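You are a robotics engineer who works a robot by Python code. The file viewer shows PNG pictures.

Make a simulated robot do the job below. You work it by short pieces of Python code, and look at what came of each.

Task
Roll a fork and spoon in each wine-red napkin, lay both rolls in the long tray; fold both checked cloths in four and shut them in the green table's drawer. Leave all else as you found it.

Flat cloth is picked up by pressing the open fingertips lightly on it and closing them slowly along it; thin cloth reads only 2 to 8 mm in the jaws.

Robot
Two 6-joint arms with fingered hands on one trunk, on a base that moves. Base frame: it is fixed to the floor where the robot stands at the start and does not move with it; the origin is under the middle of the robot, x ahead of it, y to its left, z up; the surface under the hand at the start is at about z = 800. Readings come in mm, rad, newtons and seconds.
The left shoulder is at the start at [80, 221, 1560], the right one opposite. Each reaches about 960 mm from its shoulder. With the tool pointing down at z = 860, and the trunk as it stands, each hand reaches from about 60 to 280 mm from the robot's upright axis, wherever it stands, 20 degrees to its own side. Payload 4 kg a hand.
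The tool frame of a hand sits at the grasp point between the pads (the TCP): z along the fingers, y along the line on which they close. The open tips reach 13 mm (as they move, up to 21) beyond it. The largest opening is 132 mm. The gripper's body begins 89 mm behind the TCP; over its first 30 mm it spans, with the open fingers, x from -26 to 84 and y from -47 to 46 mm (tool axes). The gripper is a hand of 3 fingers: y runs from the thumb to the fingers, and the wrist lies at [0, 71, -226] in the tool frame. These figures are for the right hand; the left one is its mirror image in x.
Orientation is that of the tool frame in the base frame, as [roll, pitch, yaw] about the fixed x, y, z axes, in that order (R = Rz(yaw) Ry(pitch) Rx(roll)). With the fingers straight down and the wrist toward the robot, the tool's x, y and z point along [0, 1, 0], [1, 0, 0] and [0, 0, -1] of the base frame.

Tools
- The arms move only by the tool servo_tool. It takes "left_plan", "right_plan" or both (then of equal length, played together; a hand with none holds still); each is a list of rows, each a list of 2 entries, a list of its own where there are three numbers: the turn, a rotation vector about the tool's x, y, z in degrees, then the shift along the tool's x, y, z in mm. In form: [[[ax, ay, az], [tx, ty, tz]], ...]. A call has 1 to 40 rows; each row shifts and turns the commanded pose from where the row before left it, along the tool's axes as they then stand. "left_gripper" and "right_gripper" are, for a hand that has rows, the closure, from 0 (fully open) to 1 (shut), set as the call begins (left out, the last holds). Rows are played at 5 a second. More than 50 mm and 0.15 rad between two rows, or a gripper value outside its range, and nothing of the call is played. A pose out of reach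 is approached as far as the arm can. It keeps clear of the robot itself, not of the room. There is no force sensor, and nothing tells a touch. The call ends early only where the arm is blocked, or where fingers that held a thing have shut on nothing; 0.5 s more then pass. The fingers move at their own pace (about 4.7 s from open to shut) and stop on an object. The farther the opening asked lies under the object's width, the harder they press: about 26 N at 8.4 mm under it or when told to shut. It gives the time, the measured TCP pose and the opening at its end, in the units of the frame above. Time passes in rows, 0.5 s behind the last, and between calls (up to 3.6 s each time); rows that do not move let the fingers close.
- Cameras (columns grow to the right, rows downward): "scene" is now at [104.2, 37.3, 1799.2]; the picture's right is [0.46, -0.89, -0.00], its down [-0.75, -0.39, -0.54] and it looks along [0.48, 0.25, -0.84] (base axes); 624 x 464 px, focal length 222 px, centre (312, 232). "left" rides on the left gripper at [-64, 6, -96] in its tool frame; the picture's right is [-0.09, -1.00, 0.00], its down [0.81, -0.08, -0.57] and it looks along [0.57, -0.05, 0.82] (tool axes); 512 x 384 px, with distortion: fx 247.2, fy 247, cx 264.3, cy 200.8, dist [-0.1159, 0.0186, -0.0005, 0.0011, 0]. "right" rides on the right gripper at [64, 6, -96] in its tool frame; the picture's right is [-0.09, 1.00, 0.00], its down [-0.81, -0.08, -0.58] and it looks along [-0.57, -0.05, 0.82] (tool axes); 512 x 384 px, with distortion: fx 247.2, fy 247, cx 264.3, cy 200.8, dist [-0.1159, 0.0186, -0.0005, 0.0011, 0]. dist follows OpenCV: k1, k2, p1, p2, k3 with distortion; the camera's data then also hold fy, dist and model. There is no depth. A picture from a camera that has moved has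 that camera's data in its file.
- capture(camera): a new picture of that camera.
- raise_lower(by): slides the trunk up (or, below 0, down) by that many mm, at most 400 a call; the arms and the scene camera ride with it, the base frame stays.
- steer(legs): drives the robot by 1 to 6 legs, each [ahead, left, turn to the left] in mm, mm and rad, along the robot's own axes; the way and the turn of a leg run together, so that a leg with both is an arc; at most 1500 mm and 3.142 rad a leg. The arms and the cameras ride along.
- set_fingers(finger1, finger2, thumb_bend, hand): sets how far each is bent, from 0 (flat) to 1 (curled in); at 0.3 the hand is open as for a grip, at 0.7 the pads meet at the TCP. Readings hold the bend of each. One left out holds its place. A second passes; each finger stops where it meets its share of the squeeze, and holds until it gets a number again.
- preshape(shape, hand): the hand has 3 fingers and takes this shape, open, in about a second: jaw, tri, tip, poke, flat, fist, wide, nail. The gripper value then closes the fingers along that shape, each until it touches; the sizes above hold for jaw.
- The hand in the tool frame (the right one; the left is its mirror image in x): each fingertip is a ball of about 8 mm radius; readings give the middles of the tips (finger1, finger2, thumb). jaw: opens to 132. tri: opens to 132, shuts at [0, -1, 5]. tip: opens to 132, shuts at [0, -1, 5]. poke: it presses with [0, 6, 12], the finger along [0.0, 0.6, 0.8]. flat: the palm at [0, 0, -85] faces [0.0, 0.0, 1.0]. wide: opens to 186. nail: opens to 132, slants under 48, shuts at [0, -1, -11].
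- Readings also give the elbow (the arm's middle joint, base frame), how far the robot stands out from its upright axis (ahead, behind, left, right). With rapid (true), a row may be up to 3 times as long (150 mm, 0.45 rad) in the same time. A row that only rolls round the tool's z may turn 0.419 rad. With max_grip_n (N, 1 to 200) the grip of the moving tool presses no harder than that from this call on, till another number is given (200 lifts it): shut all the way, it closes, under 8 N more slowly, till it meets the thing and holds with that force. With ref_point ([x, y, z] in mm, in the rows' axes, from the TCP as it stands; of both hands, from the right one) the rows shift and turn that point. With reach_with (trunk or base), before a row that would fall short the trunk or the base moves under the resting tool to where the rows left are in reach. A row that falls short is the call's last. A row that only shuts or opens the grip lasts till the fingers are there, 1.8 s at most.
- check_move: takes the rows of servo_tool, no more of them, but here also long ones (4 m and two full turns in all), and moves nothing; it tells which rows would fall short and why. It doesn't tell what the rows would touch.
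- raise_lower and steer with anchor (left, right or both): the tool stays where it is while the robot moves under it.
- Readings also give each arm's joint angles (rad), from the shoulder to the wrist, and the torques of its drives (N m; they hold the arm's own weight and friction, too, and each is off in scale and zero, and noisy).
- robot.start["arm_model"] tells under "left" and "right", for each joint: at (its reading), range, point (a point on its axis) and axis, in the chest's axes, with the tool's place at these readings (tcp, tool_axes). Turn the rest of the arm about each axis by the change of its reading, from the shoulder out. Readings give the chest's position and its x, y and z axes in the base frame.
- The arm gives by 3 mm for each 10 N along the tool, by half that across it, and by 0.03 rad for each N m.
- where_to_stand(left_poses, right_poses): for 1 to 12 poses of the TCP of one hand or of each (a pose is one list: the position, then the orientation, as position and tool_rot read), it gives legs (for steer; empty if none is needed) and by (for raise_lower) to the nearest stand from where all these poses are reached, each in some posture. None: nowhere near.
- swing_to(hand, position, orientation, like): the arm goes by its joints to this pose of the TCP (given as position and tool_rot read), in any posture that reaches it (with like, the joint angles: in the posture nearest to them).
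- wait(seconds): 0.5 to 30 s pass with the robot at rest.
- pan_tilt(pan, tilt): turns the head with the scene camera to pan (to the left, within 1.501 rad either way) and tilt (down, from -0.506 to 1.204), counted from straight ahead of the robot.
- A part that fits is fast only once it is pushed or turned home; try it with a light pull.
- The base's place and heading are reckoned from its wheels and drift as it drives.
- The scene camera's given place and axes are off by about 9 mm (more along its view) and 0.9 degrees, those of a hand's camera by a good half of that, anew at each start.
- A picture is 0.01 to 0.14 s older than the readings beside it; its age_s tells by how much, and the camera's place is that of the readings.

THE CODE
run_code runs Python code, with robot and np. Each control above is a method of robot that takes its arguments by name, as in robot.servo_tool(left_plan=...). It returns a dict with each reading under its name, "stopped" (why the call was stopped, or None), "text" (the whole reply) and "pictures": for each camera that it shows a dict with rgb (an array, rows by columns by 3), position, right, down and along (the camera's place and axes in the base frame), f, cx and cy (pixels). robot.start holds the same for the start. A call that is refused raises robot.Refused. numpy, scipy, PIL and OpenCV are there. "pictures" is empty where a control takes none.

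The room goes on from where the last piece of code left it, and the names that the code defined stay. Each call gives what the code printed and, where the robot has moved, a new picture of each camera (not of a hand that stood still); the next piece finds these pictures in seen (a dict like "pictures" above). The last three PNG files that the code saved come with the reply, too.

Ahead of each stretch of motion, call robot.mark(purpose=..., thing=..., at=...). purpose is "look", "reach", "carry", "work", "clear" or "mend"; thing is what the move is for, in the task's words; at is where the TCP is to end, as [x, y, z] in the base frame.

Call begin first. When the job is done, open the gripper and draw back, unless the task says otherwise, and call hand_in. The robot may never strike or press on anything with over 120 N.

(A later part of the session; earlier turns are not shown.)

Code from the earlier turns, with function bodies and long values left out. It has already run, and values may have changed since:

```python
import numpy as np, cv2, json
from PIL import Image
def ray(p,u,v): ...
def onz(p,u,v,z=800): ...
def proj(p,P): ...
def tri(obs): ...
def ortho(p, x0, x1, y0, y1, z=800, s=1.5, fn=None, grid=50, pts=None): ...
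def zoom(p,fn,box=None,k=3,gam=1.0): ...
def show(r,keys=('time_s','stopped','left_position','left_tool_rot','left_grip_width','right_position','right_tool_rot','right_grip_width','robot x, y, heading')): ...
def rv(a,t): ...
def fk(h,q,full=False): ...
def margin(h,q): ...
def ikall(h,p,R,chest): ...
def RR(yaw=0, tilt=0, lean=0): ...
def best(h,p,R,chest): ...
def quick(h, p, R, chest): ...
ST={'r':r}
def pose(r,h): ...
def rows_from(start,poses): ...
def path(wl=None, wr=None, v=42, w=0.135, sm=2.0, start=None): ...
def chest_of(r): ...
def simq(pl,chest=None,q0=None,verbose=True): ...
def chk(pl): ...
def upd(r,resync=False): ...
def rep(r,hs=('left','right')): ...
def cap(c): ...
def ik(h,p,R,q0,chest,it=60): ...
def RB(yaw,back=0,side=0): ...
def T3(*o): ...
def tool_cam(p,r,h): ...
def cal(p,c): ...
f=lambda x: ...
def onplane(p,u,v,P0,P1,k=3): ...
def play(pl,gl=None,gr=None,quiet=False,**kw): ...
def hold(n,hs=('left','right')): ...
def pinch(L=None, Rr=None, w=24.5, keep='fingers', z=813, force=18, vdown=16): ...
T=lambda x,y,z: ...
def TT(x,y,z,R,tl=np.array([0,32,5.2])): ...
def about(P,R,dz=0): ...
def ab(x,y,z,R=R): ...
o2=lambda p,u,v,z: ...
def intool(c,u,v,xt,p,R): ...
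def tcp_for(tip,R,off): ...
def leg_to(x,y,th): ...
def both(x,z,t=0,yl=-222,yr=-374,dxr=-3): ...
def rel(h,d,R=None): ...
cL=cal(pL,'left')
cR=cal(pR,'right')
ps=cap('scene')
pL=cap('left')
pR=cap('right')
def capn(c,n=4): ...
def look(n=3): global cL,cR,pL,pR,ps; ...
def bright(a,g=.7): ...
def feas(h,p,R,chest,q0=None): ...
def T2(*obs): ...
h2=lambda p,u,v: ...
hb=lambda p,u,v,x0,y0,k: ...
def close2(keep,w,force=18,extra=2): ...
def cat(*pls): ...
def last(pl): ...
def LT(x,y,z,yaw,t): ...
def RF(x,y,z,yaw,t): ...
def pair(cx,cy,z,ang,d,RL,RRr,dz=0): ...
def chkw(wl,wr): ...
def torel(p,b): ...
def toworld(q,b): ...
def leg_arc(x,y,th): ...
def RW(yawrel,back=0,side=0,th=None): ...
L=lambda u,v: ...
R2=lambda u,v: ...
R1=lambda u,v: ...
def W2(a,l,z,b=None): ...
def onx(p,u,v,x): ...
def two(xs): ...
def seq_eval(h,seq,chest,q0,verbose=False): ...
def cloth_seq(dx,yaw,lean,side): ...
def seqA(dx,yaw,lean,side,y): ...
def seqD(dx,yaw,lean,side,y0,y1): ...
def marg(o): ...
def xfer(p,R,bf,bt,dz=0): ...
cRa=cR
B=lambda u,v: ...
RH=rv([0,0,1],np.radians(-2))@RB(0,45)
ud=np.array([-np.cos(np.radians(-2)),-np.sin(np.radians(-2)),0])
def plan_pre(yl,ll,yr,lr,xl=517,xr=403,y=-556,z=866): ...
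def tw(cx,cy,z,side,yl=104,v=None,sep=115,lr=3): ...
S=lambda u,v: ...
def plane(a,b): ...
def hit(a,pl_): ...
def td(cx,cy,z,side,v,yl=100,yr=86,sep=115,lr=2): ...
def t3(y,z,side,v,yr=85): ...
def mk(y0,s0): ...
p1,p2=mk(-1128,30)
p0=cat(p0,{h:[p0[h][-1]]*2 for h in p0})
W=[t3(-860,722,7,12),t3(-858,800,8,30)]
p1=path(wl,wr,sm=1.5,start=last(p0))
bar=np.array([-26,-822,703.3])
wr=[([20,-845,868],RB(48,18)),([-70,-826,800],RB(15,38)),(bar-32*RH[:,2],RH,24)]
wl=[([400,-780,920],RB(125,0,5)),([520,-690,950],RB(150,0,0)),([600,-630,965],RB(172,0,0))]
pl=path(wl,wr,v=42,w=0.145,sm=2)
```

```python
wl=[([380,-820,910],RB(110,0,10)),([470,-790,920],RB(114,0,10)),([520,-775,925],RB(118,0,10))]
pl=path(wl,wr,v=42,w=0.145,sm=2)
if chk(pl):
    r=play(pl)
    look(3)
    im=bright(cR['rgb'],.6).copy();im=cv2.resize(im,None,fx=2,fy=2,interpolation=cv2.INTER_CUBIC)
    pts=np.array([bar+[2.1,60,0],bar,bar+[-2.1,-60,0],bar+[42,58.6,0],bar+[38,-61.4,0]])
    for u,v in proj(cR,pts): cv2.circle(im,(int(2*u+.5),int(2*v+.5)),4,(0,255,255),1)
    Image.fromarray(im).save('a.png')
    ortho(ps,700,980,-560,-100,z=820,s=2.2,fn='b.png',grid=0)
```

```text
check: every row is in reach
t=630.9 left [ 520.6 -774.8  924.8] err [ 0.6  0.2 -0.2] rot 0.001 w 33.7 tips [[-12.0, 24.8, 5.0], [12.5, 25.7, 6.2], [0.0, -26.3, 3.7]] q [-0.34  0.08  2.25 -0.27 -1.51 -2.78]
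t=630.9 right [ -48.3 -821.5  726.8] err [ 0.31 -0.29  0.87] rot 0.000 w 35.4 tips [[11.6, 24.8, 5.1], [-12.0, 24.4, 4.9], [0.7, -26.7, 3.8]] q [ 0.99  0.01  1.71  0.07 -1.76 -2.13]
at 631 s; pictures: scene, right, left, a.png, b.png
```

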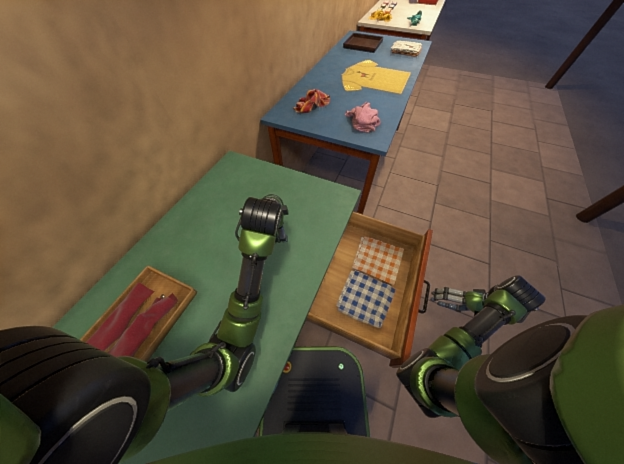

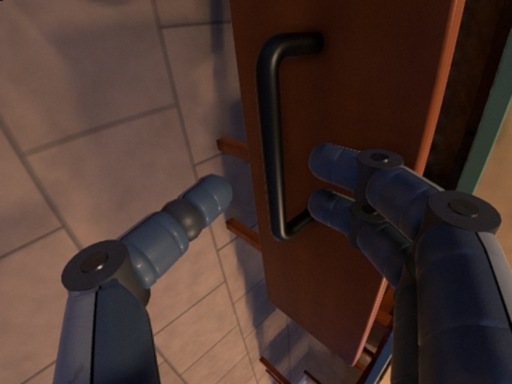

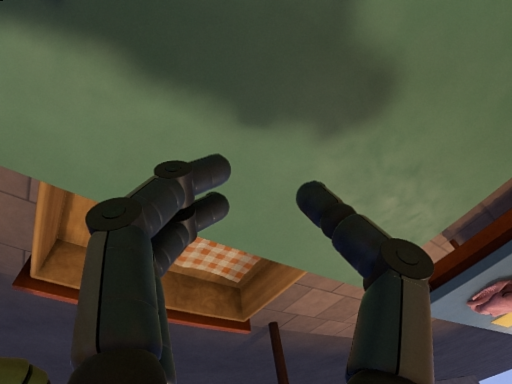

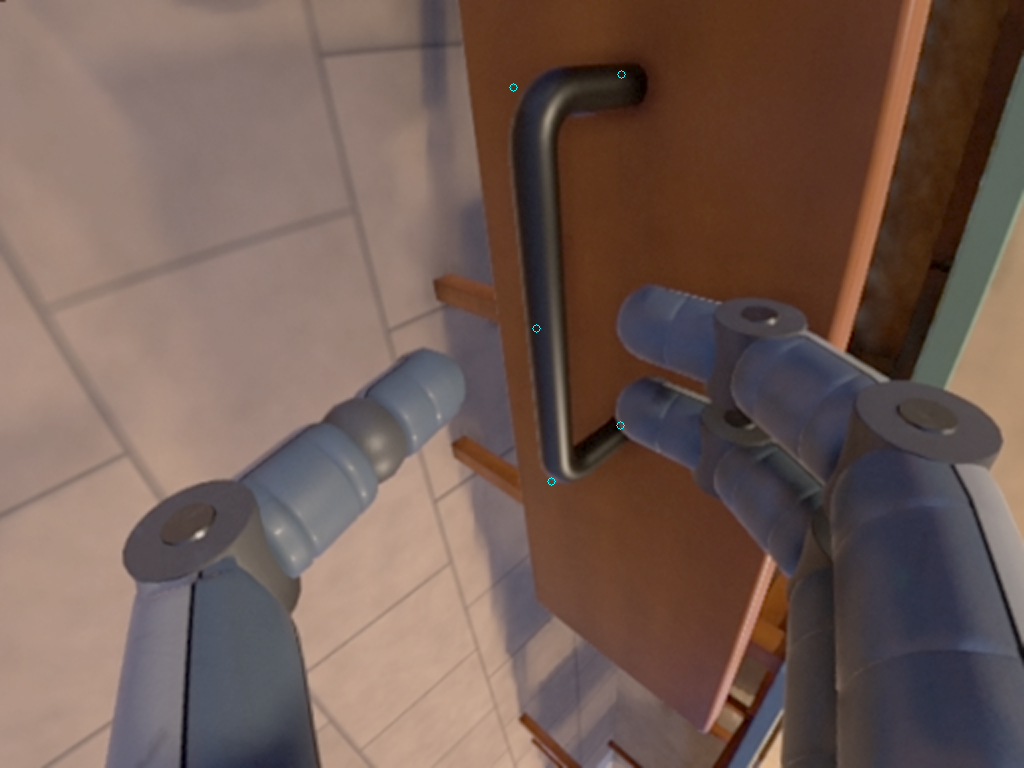

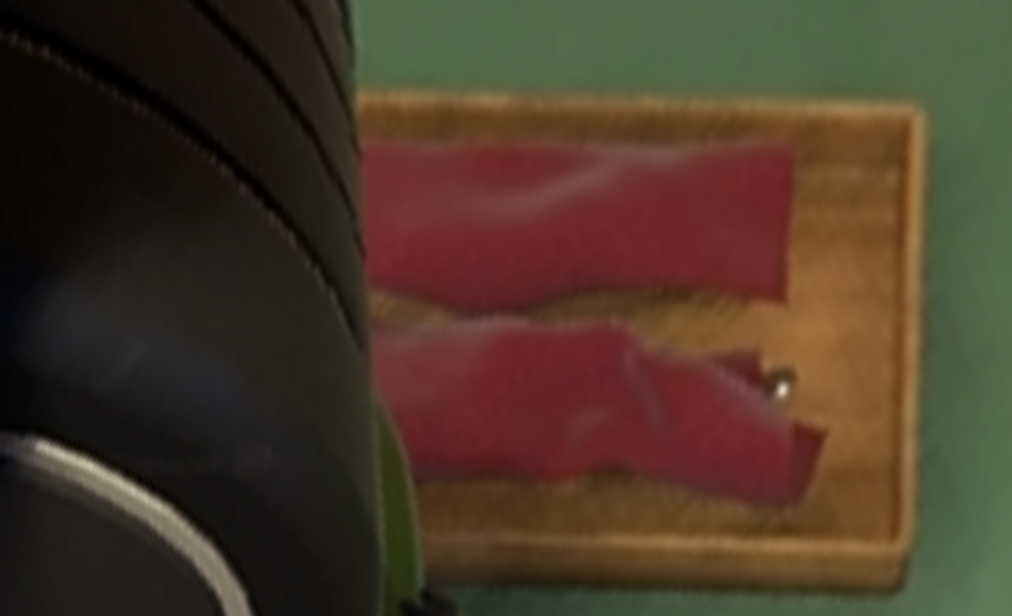

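```python
bar=np.array([-21.5,-822,703.6]);g0=bar+9*RH[:,2]
r=play(path(None,[(g0,RH)],v=14,sm=1))
r=play(hold(3,('right',)),gr=1,max_grip_n=18)
robot.mark(purpose='work',thing="green table's drawer",at=(g0-334*ud).round().tolist())
pl=path(None,[(g0-12*ud,RH,8),(g0-300*ud,RH,22),(g0-322*ud,RH,7),(g0-337*ud,RH,4)],sm=1.5)
if chk(pl): r=play(pl)
look(3)
zoom(pR,'a.png',k=2,gam=.6);zoom(ps,'b.png',box=(280,160,440,360),k=5,gam=.7)
```

```text
t=632.3 right [ -15.  -822.6  698.1] err [ 0.14 -0.38  0.86] rot 0.002 w 35.4 tips [[11.6, 24.8, 5.1], [-12.0, 24.4, 4.9], [0.7, -26.7, 3.8]] q [ 0.92 -0.04  1.68  0.08 -1.68 -2.05]
t=634.7 right [ -12.3 -822.3  694.9] err [ 2.84 -0.08 -2.34] rot 0.002 w 0.7 tips [[12.1, 5.0, 3.5], [-11.8, 3.5, 4.5], [-0.2, -6.6, 3.5]] q [ 0.91 -0.04  1.67  0.08 -1.67 -2.05]
check: every row is in reach
t=639.8 right [ 315.1 -833.4  693. ] err [-6.55  0.58 -4.24] rot 0.011 w 0.7 tips [[12.0, -3.3, 0.1], [-11.7, -2.6, 0.7], [0.2, -9.3, 3.2]] q [-0.02 -0.06  1.68  0.09 -1.58 -1.11]
at 640 s; pictures: scene, right, a.png, b.png
```

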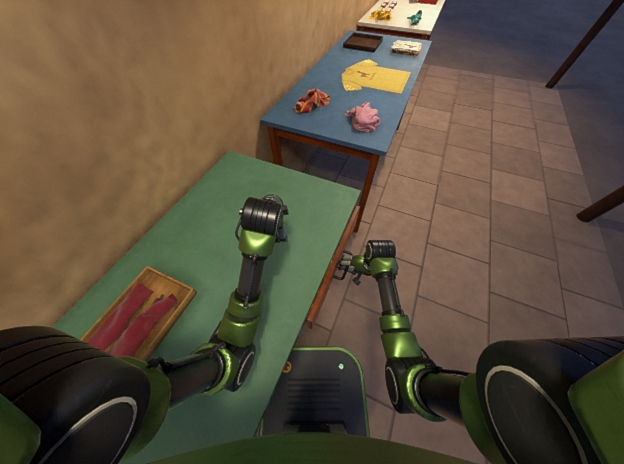

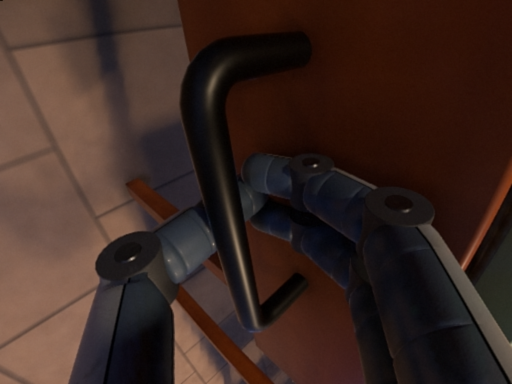

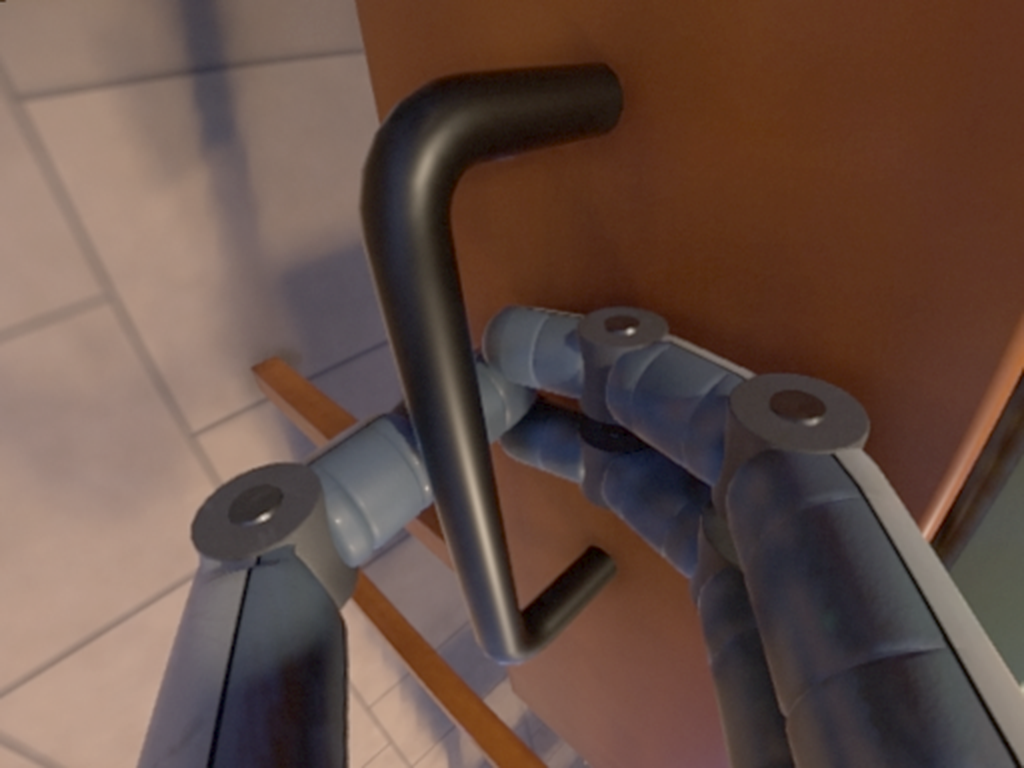

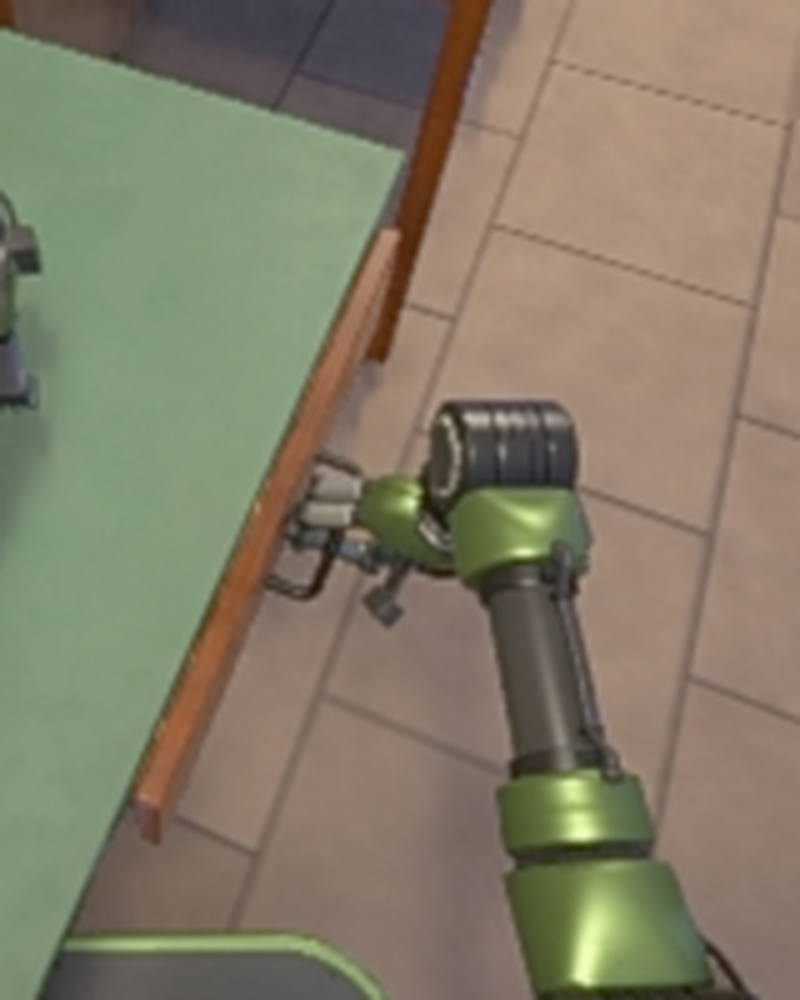

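```python
for nm,u,v in (('left foot',612,97),('right foot',606,560),('bar near',410,250),('bar far',500,620)):
    print(nm,o2(cR,u,v,704).round(1))
p,R=pose(ST['r'],'right');print([ (p+R@np.array(t)).round(1) for t in ST['r']['right_fingertips']])
print('panel top outer edge',o2(cR,1020,380,771).round(),o2(cR,922,530,771).round())
print(ST['r']['right_joint torques'])
```

```text
left foot [ 330.1 -775.8  704. ]
right foot [ 322.  -894.4  704. ]
bar near [ 285.7 -787.8  704. ]
bar far [ 282.6 -875.2  704. ]
[array([ 313.3, -821.3,  690.6]), array([ 313.3, -845. ,  690.6]), array([ 310.9, -833. ,  684.1])]
panel top outer edge [ 339. -812.  771.] [ 361. -869.  771.]
[-5.92, 19.54, -0.72, 13.45, 3.05, 1.86, -0.09]
at 640 s; pictures: none, as the robot has not moved
```

```python
RH2=rv([0,0,1],np.radians(-2))@RB(0,60)
robot.mark(purpose='work',thing="green table's drawer",at=[341,-834,701])
pl=path(None,[([334,-834.3,700],RH2,4),([349,-834.8,701],RH2,3.5)],sm=1,w=0.07)
if chk(pl): r=play(pl)
look(3)
zoom(pR,'a.png',k=2,gam=.6);zoom(ps,'b.png',box=(280,160,440,360),k=5,gam=.7)
print(r['right_joint torques'])
```

```text
check: every row is in reach
t=642.4 right [ 342.5 -834.5  698.8] err [-6.5  0.3 -2.2] rot 0.009 w 0.0 tips [[12.0, -3.3, 0.1], [-11.7, -2.6, 0.7], [0.2, -9.2, 2.7]] q [ 0.03 -0.07  1.62  0.32 -1.41 -1.2 ]
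[-4.32, 15.51, 0.68, 11.31, 2.96, 1.63, 0.06]
at 642 s; pictures: scene, right, a.png, b.png
```

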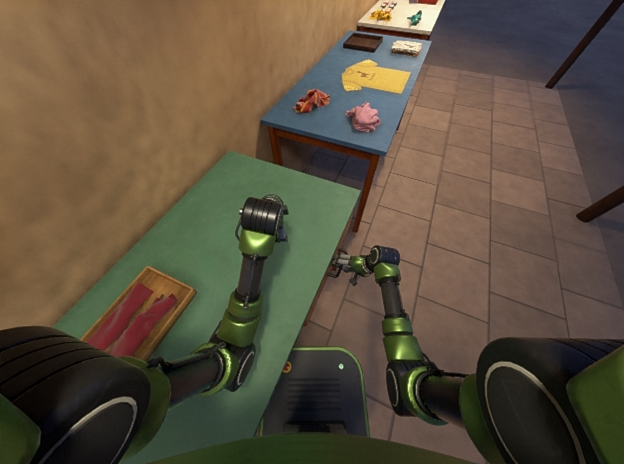

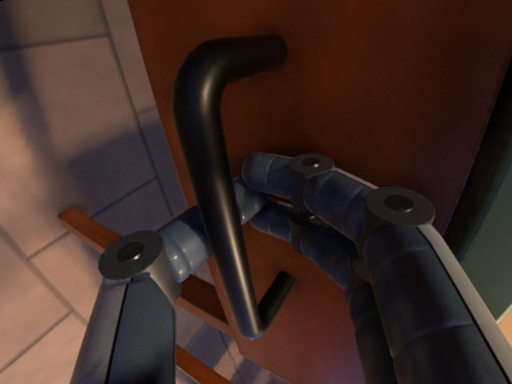

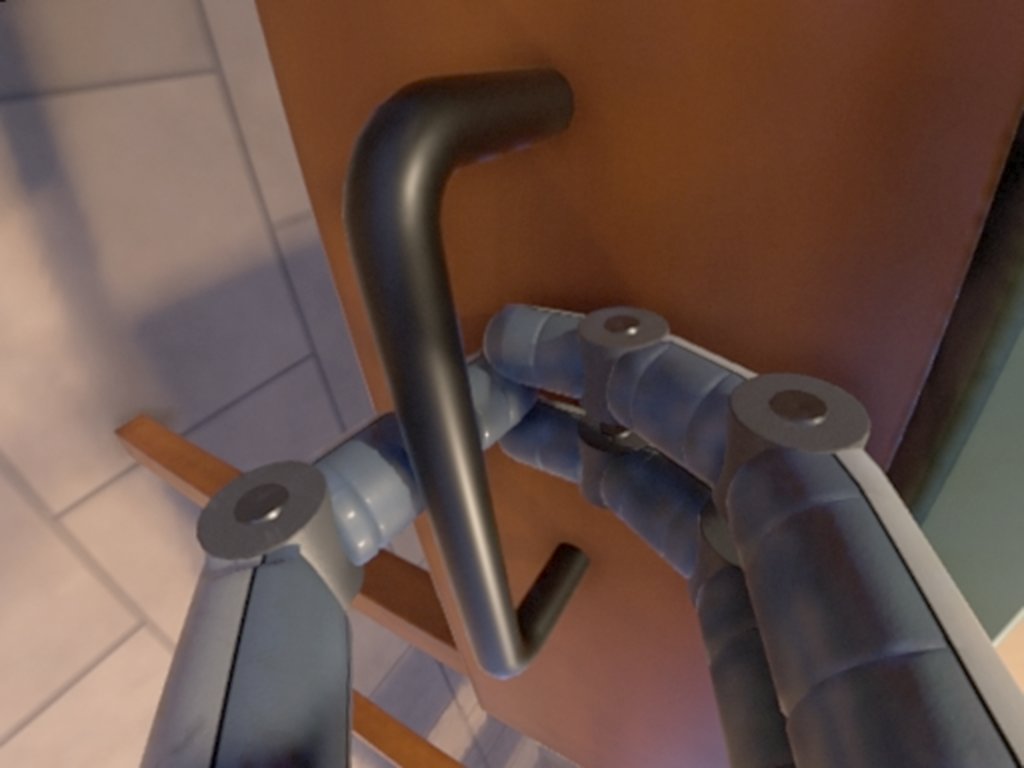

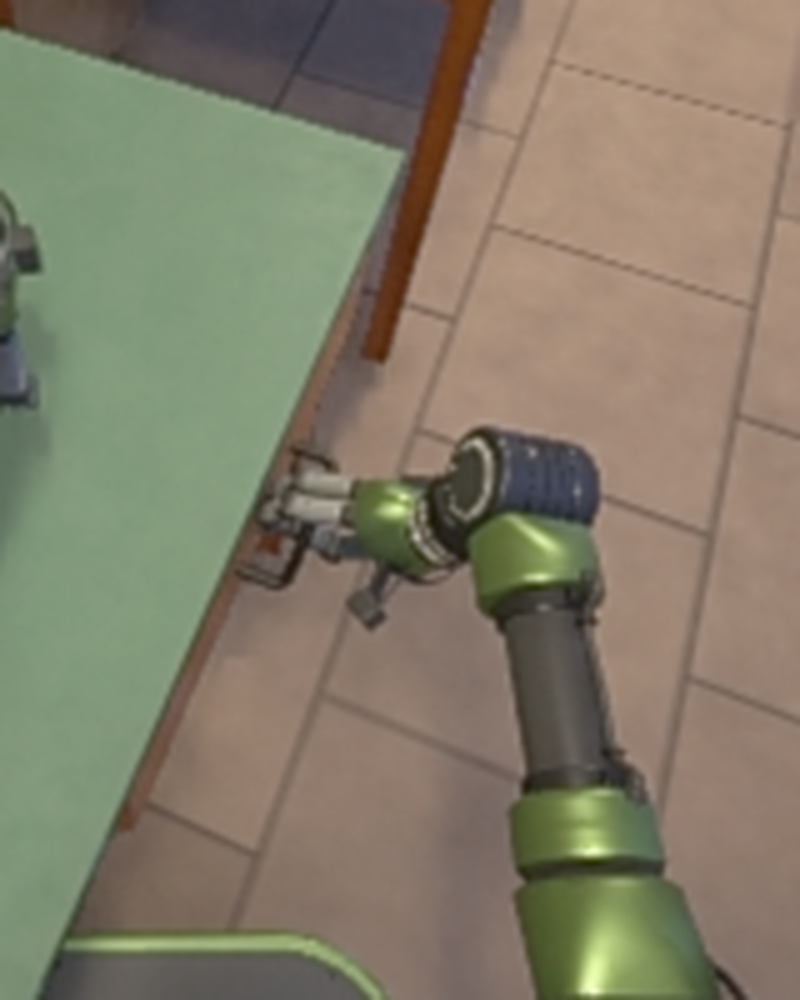

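```python
print('before',o2(cR,560,100,704).round(1),o2(cR,575,555,704).round(1))
ps0=ps;cR0=cR
r=play({'right':[(np.array([351,-834.9,701]),RH2),(np.array([353.5,-835,701]),RH2)]})
look(3)
zoom(pR,'a.png',k=2,gam=.6)
d=np.abs(ps['rgb'].astype(float)-ps0['rgb']).mean(2);Image.fromarray(np.clip(d*6,0,255).astype(np.uint8)).crop((280,160,440,360)).resize((640,800)).save('b.png')
print(r['right_joint torques'])
```

```text
before [ 352.3 -776.6  704. ] [ 341.8 -892.   704. ]
t=643.4 right [ 343.9 -834.5  699. ] err [-9.6  0.5 -2. ] rot 0.009 w 0.0 tips [[12.5, -3.1, 1.4], [-12.2, -4.5, 1.2], [0.2, -9.2, 2.7]] q [ 0.02 -0.07  1.61  0.32 -1.41 -1.19]
[-5.69, 17.23, 0.4, 10.14, 3.29, 1.93, -0.09]
at 643 s; pictures: scene, a.png, b.png
```

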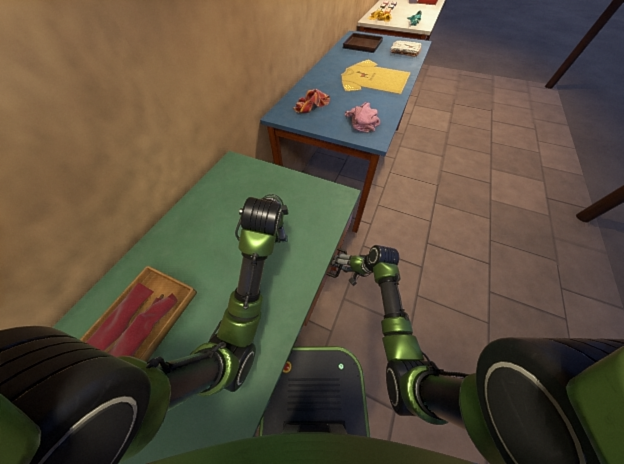

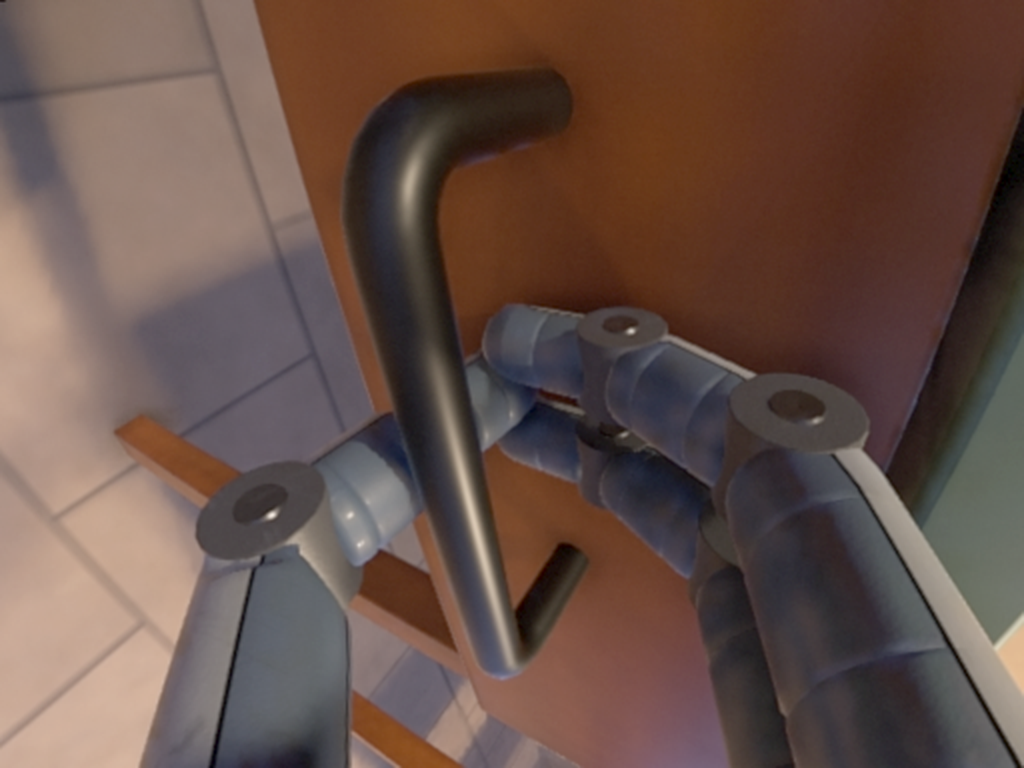

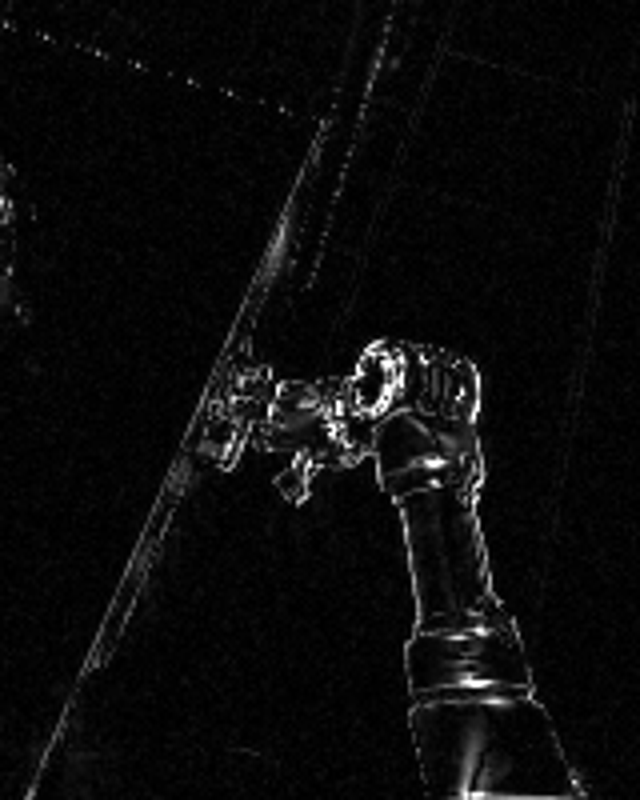

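```python
robot.mark(purpose='clear',thing="green table's drawer",at=[170,-830,830])
p0={'right':[(np.array([x,-834.5,700.]),RH2) for x in (341,333,329,328,328,328)]}
r=play(p0,gr=0.69,max_grip_n=200)
if r['right_grip_width']>30:
    pl=path(None,[([275,-832.5,726.5],RH2,16)],sm=1)
    r=play(pl)
    pl=path([([500,-760,965],RB(120,0,15))],[([170,-830,830],RB(10,42))],v=30,sm=2)
    if chk(pl): r=play(pl,gl=0.0,gr=0.0)
look(4)
zoom(pR,'a.png',k=2,gam=.6);zoom(ps,'b.png',box=(280,160,440,360),k=5,gam=.7);zoom(ps,'c.png',box=(70,250,210,370),k=7,gam=.7)
```

```text
t=645.2 right [ 322.6 -835.   700.6] err [-5.4 -0.5  0.6] rot 0.007 w 42.5 tips [[11.7, 31.0, 5.6], [-11.7, 30.9, 5.6], [0.1, -30.5, 4.5]] q [ 0.09 -0.09  1.64  0.33 -1.43 -1.25]
t=646.8 right [ 275.1 -833.1  726.8] err [ 0.1 -0.6  0.3] rot 0.005 w 40.7 tips [[12.5, 29.5, 5.3], [-13.3, 29.0, 5.5], [0.1, -30.5, 4.5]] q [ 0.22 -0.13  1.76  0.34 -1.55 -1.36]
check: every row is in reach
t=648.6 left [ 500.8 -760.   964.8] err [ 0.8  0.  -0.2] rot 0.005 w 132.0 tips [[-12.1, 74.3, 6.2], [11.6, 74.3, 4.4], [-0.4, -75.6, 3.4]] q [-0.4   0.07  2.38 -0.33 -1.56 -2.72]
t=648.6 right [ 170.2 -830.6  831.2] err [ 0.2 -0.6  1.2] rot 0.004 w 131.8 tips [[12.1, 74.4, 4.2], [-12.3, 74.2, 5.4], [0.3, -75.0, 3.6]] q [ 0.36 -0.11  2.16  0.04 -1.93 -1.65]
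at 649 s; pictures: scene, right, left, a.png, b.png, c.png
```

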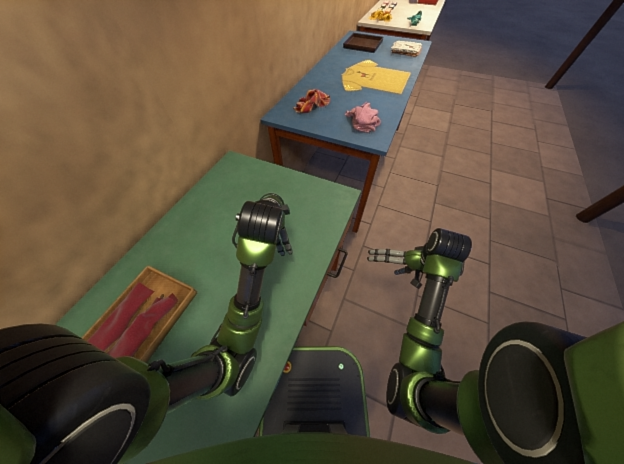

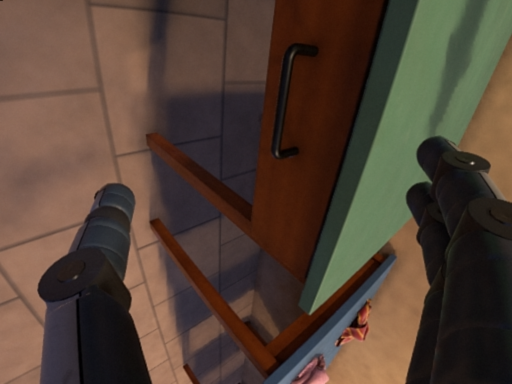

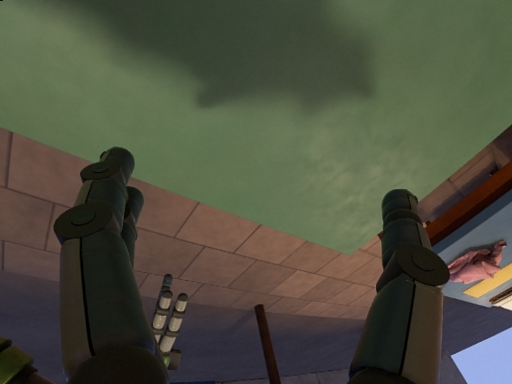

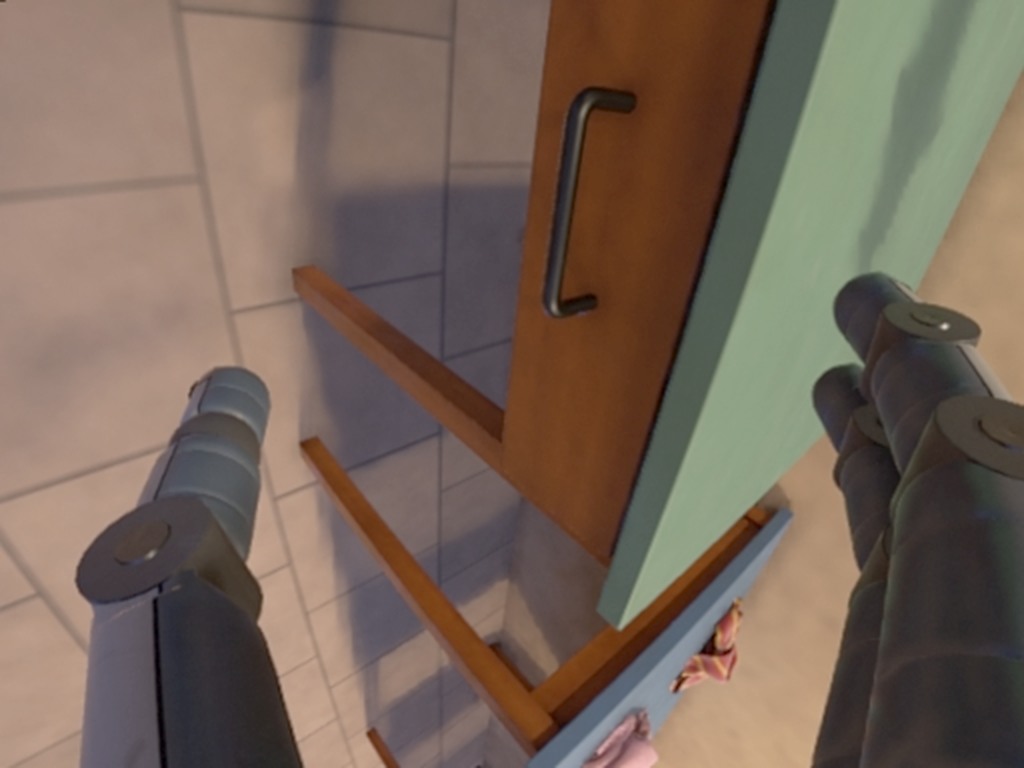

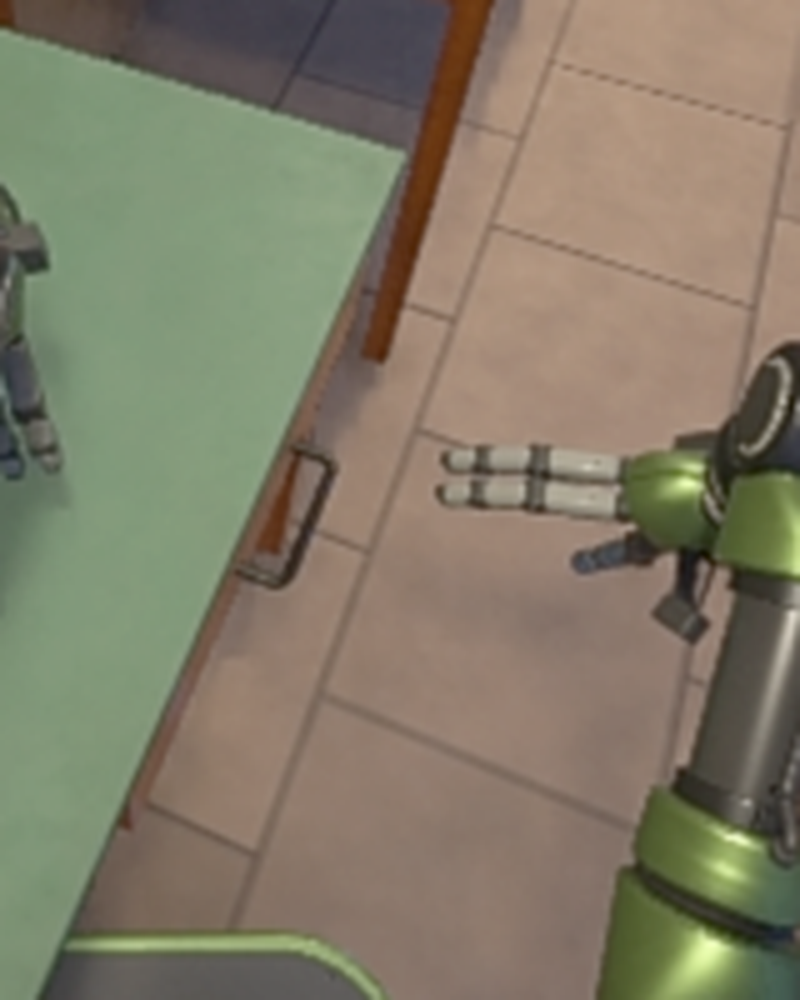

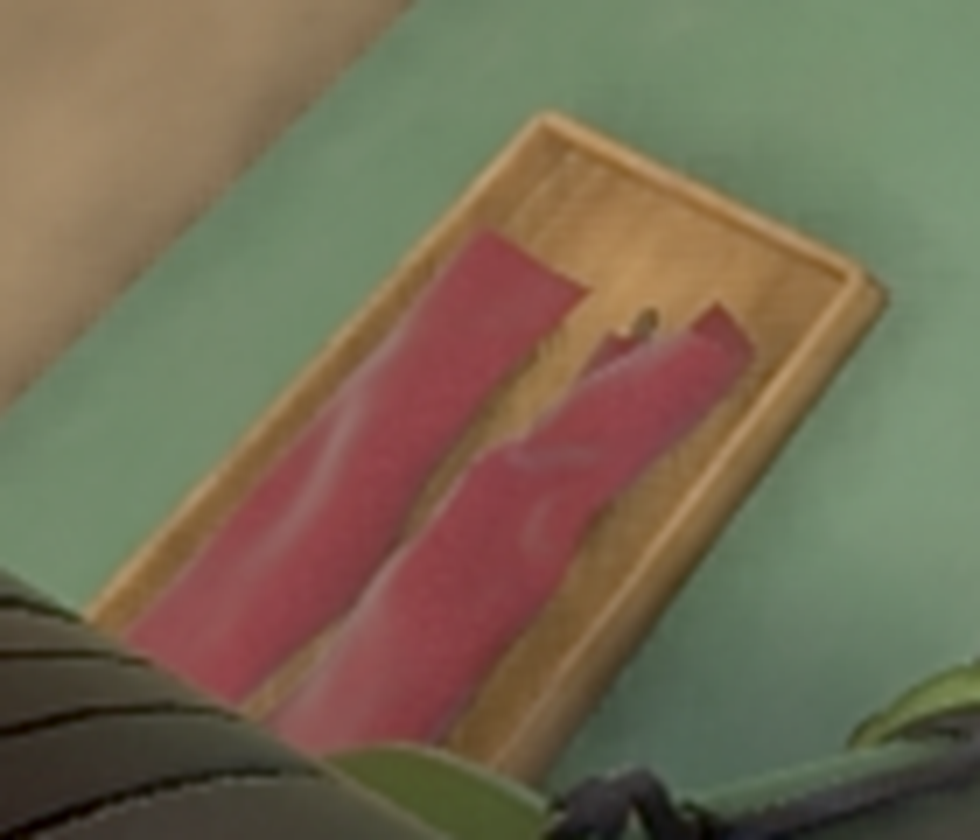

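```python
print('feet now',o2(cR,628,102,704.5).round(1),o2(cR,591,302,704.5).round(1),'table edge now',o2(cR,790,150,801).round(1),o2(cR,625,622,801).round(1))
print('feet at start',o2(cRa,(150+372/6)*2,(138/6)*2,704.5).round(1),o2(cRa,(150+482/6)*2,(805/6)*2,704.5).round(1),'table edge at start',onz(cRa,281,20,801).round(1),onz(cRa,296,297,801).round(1))
```

```text
feet now [ 346.2 -779.   704.5] [ 341.2 -897.7  704.5] table edge now [ 341.9 -786.3  801. ] [  339.5 -1156.3   801. ]
feet at start [ 350.  -778.7  704.5] [ 343.8 -898.2  704.5] table edge at start [ 345.4 -786.1  801. ] [  333.8 -1149.6   801. ]
at 649 s; pictures: none, as the robot has not moved
```

Request:
hand_in()

```text
Handed in.
```

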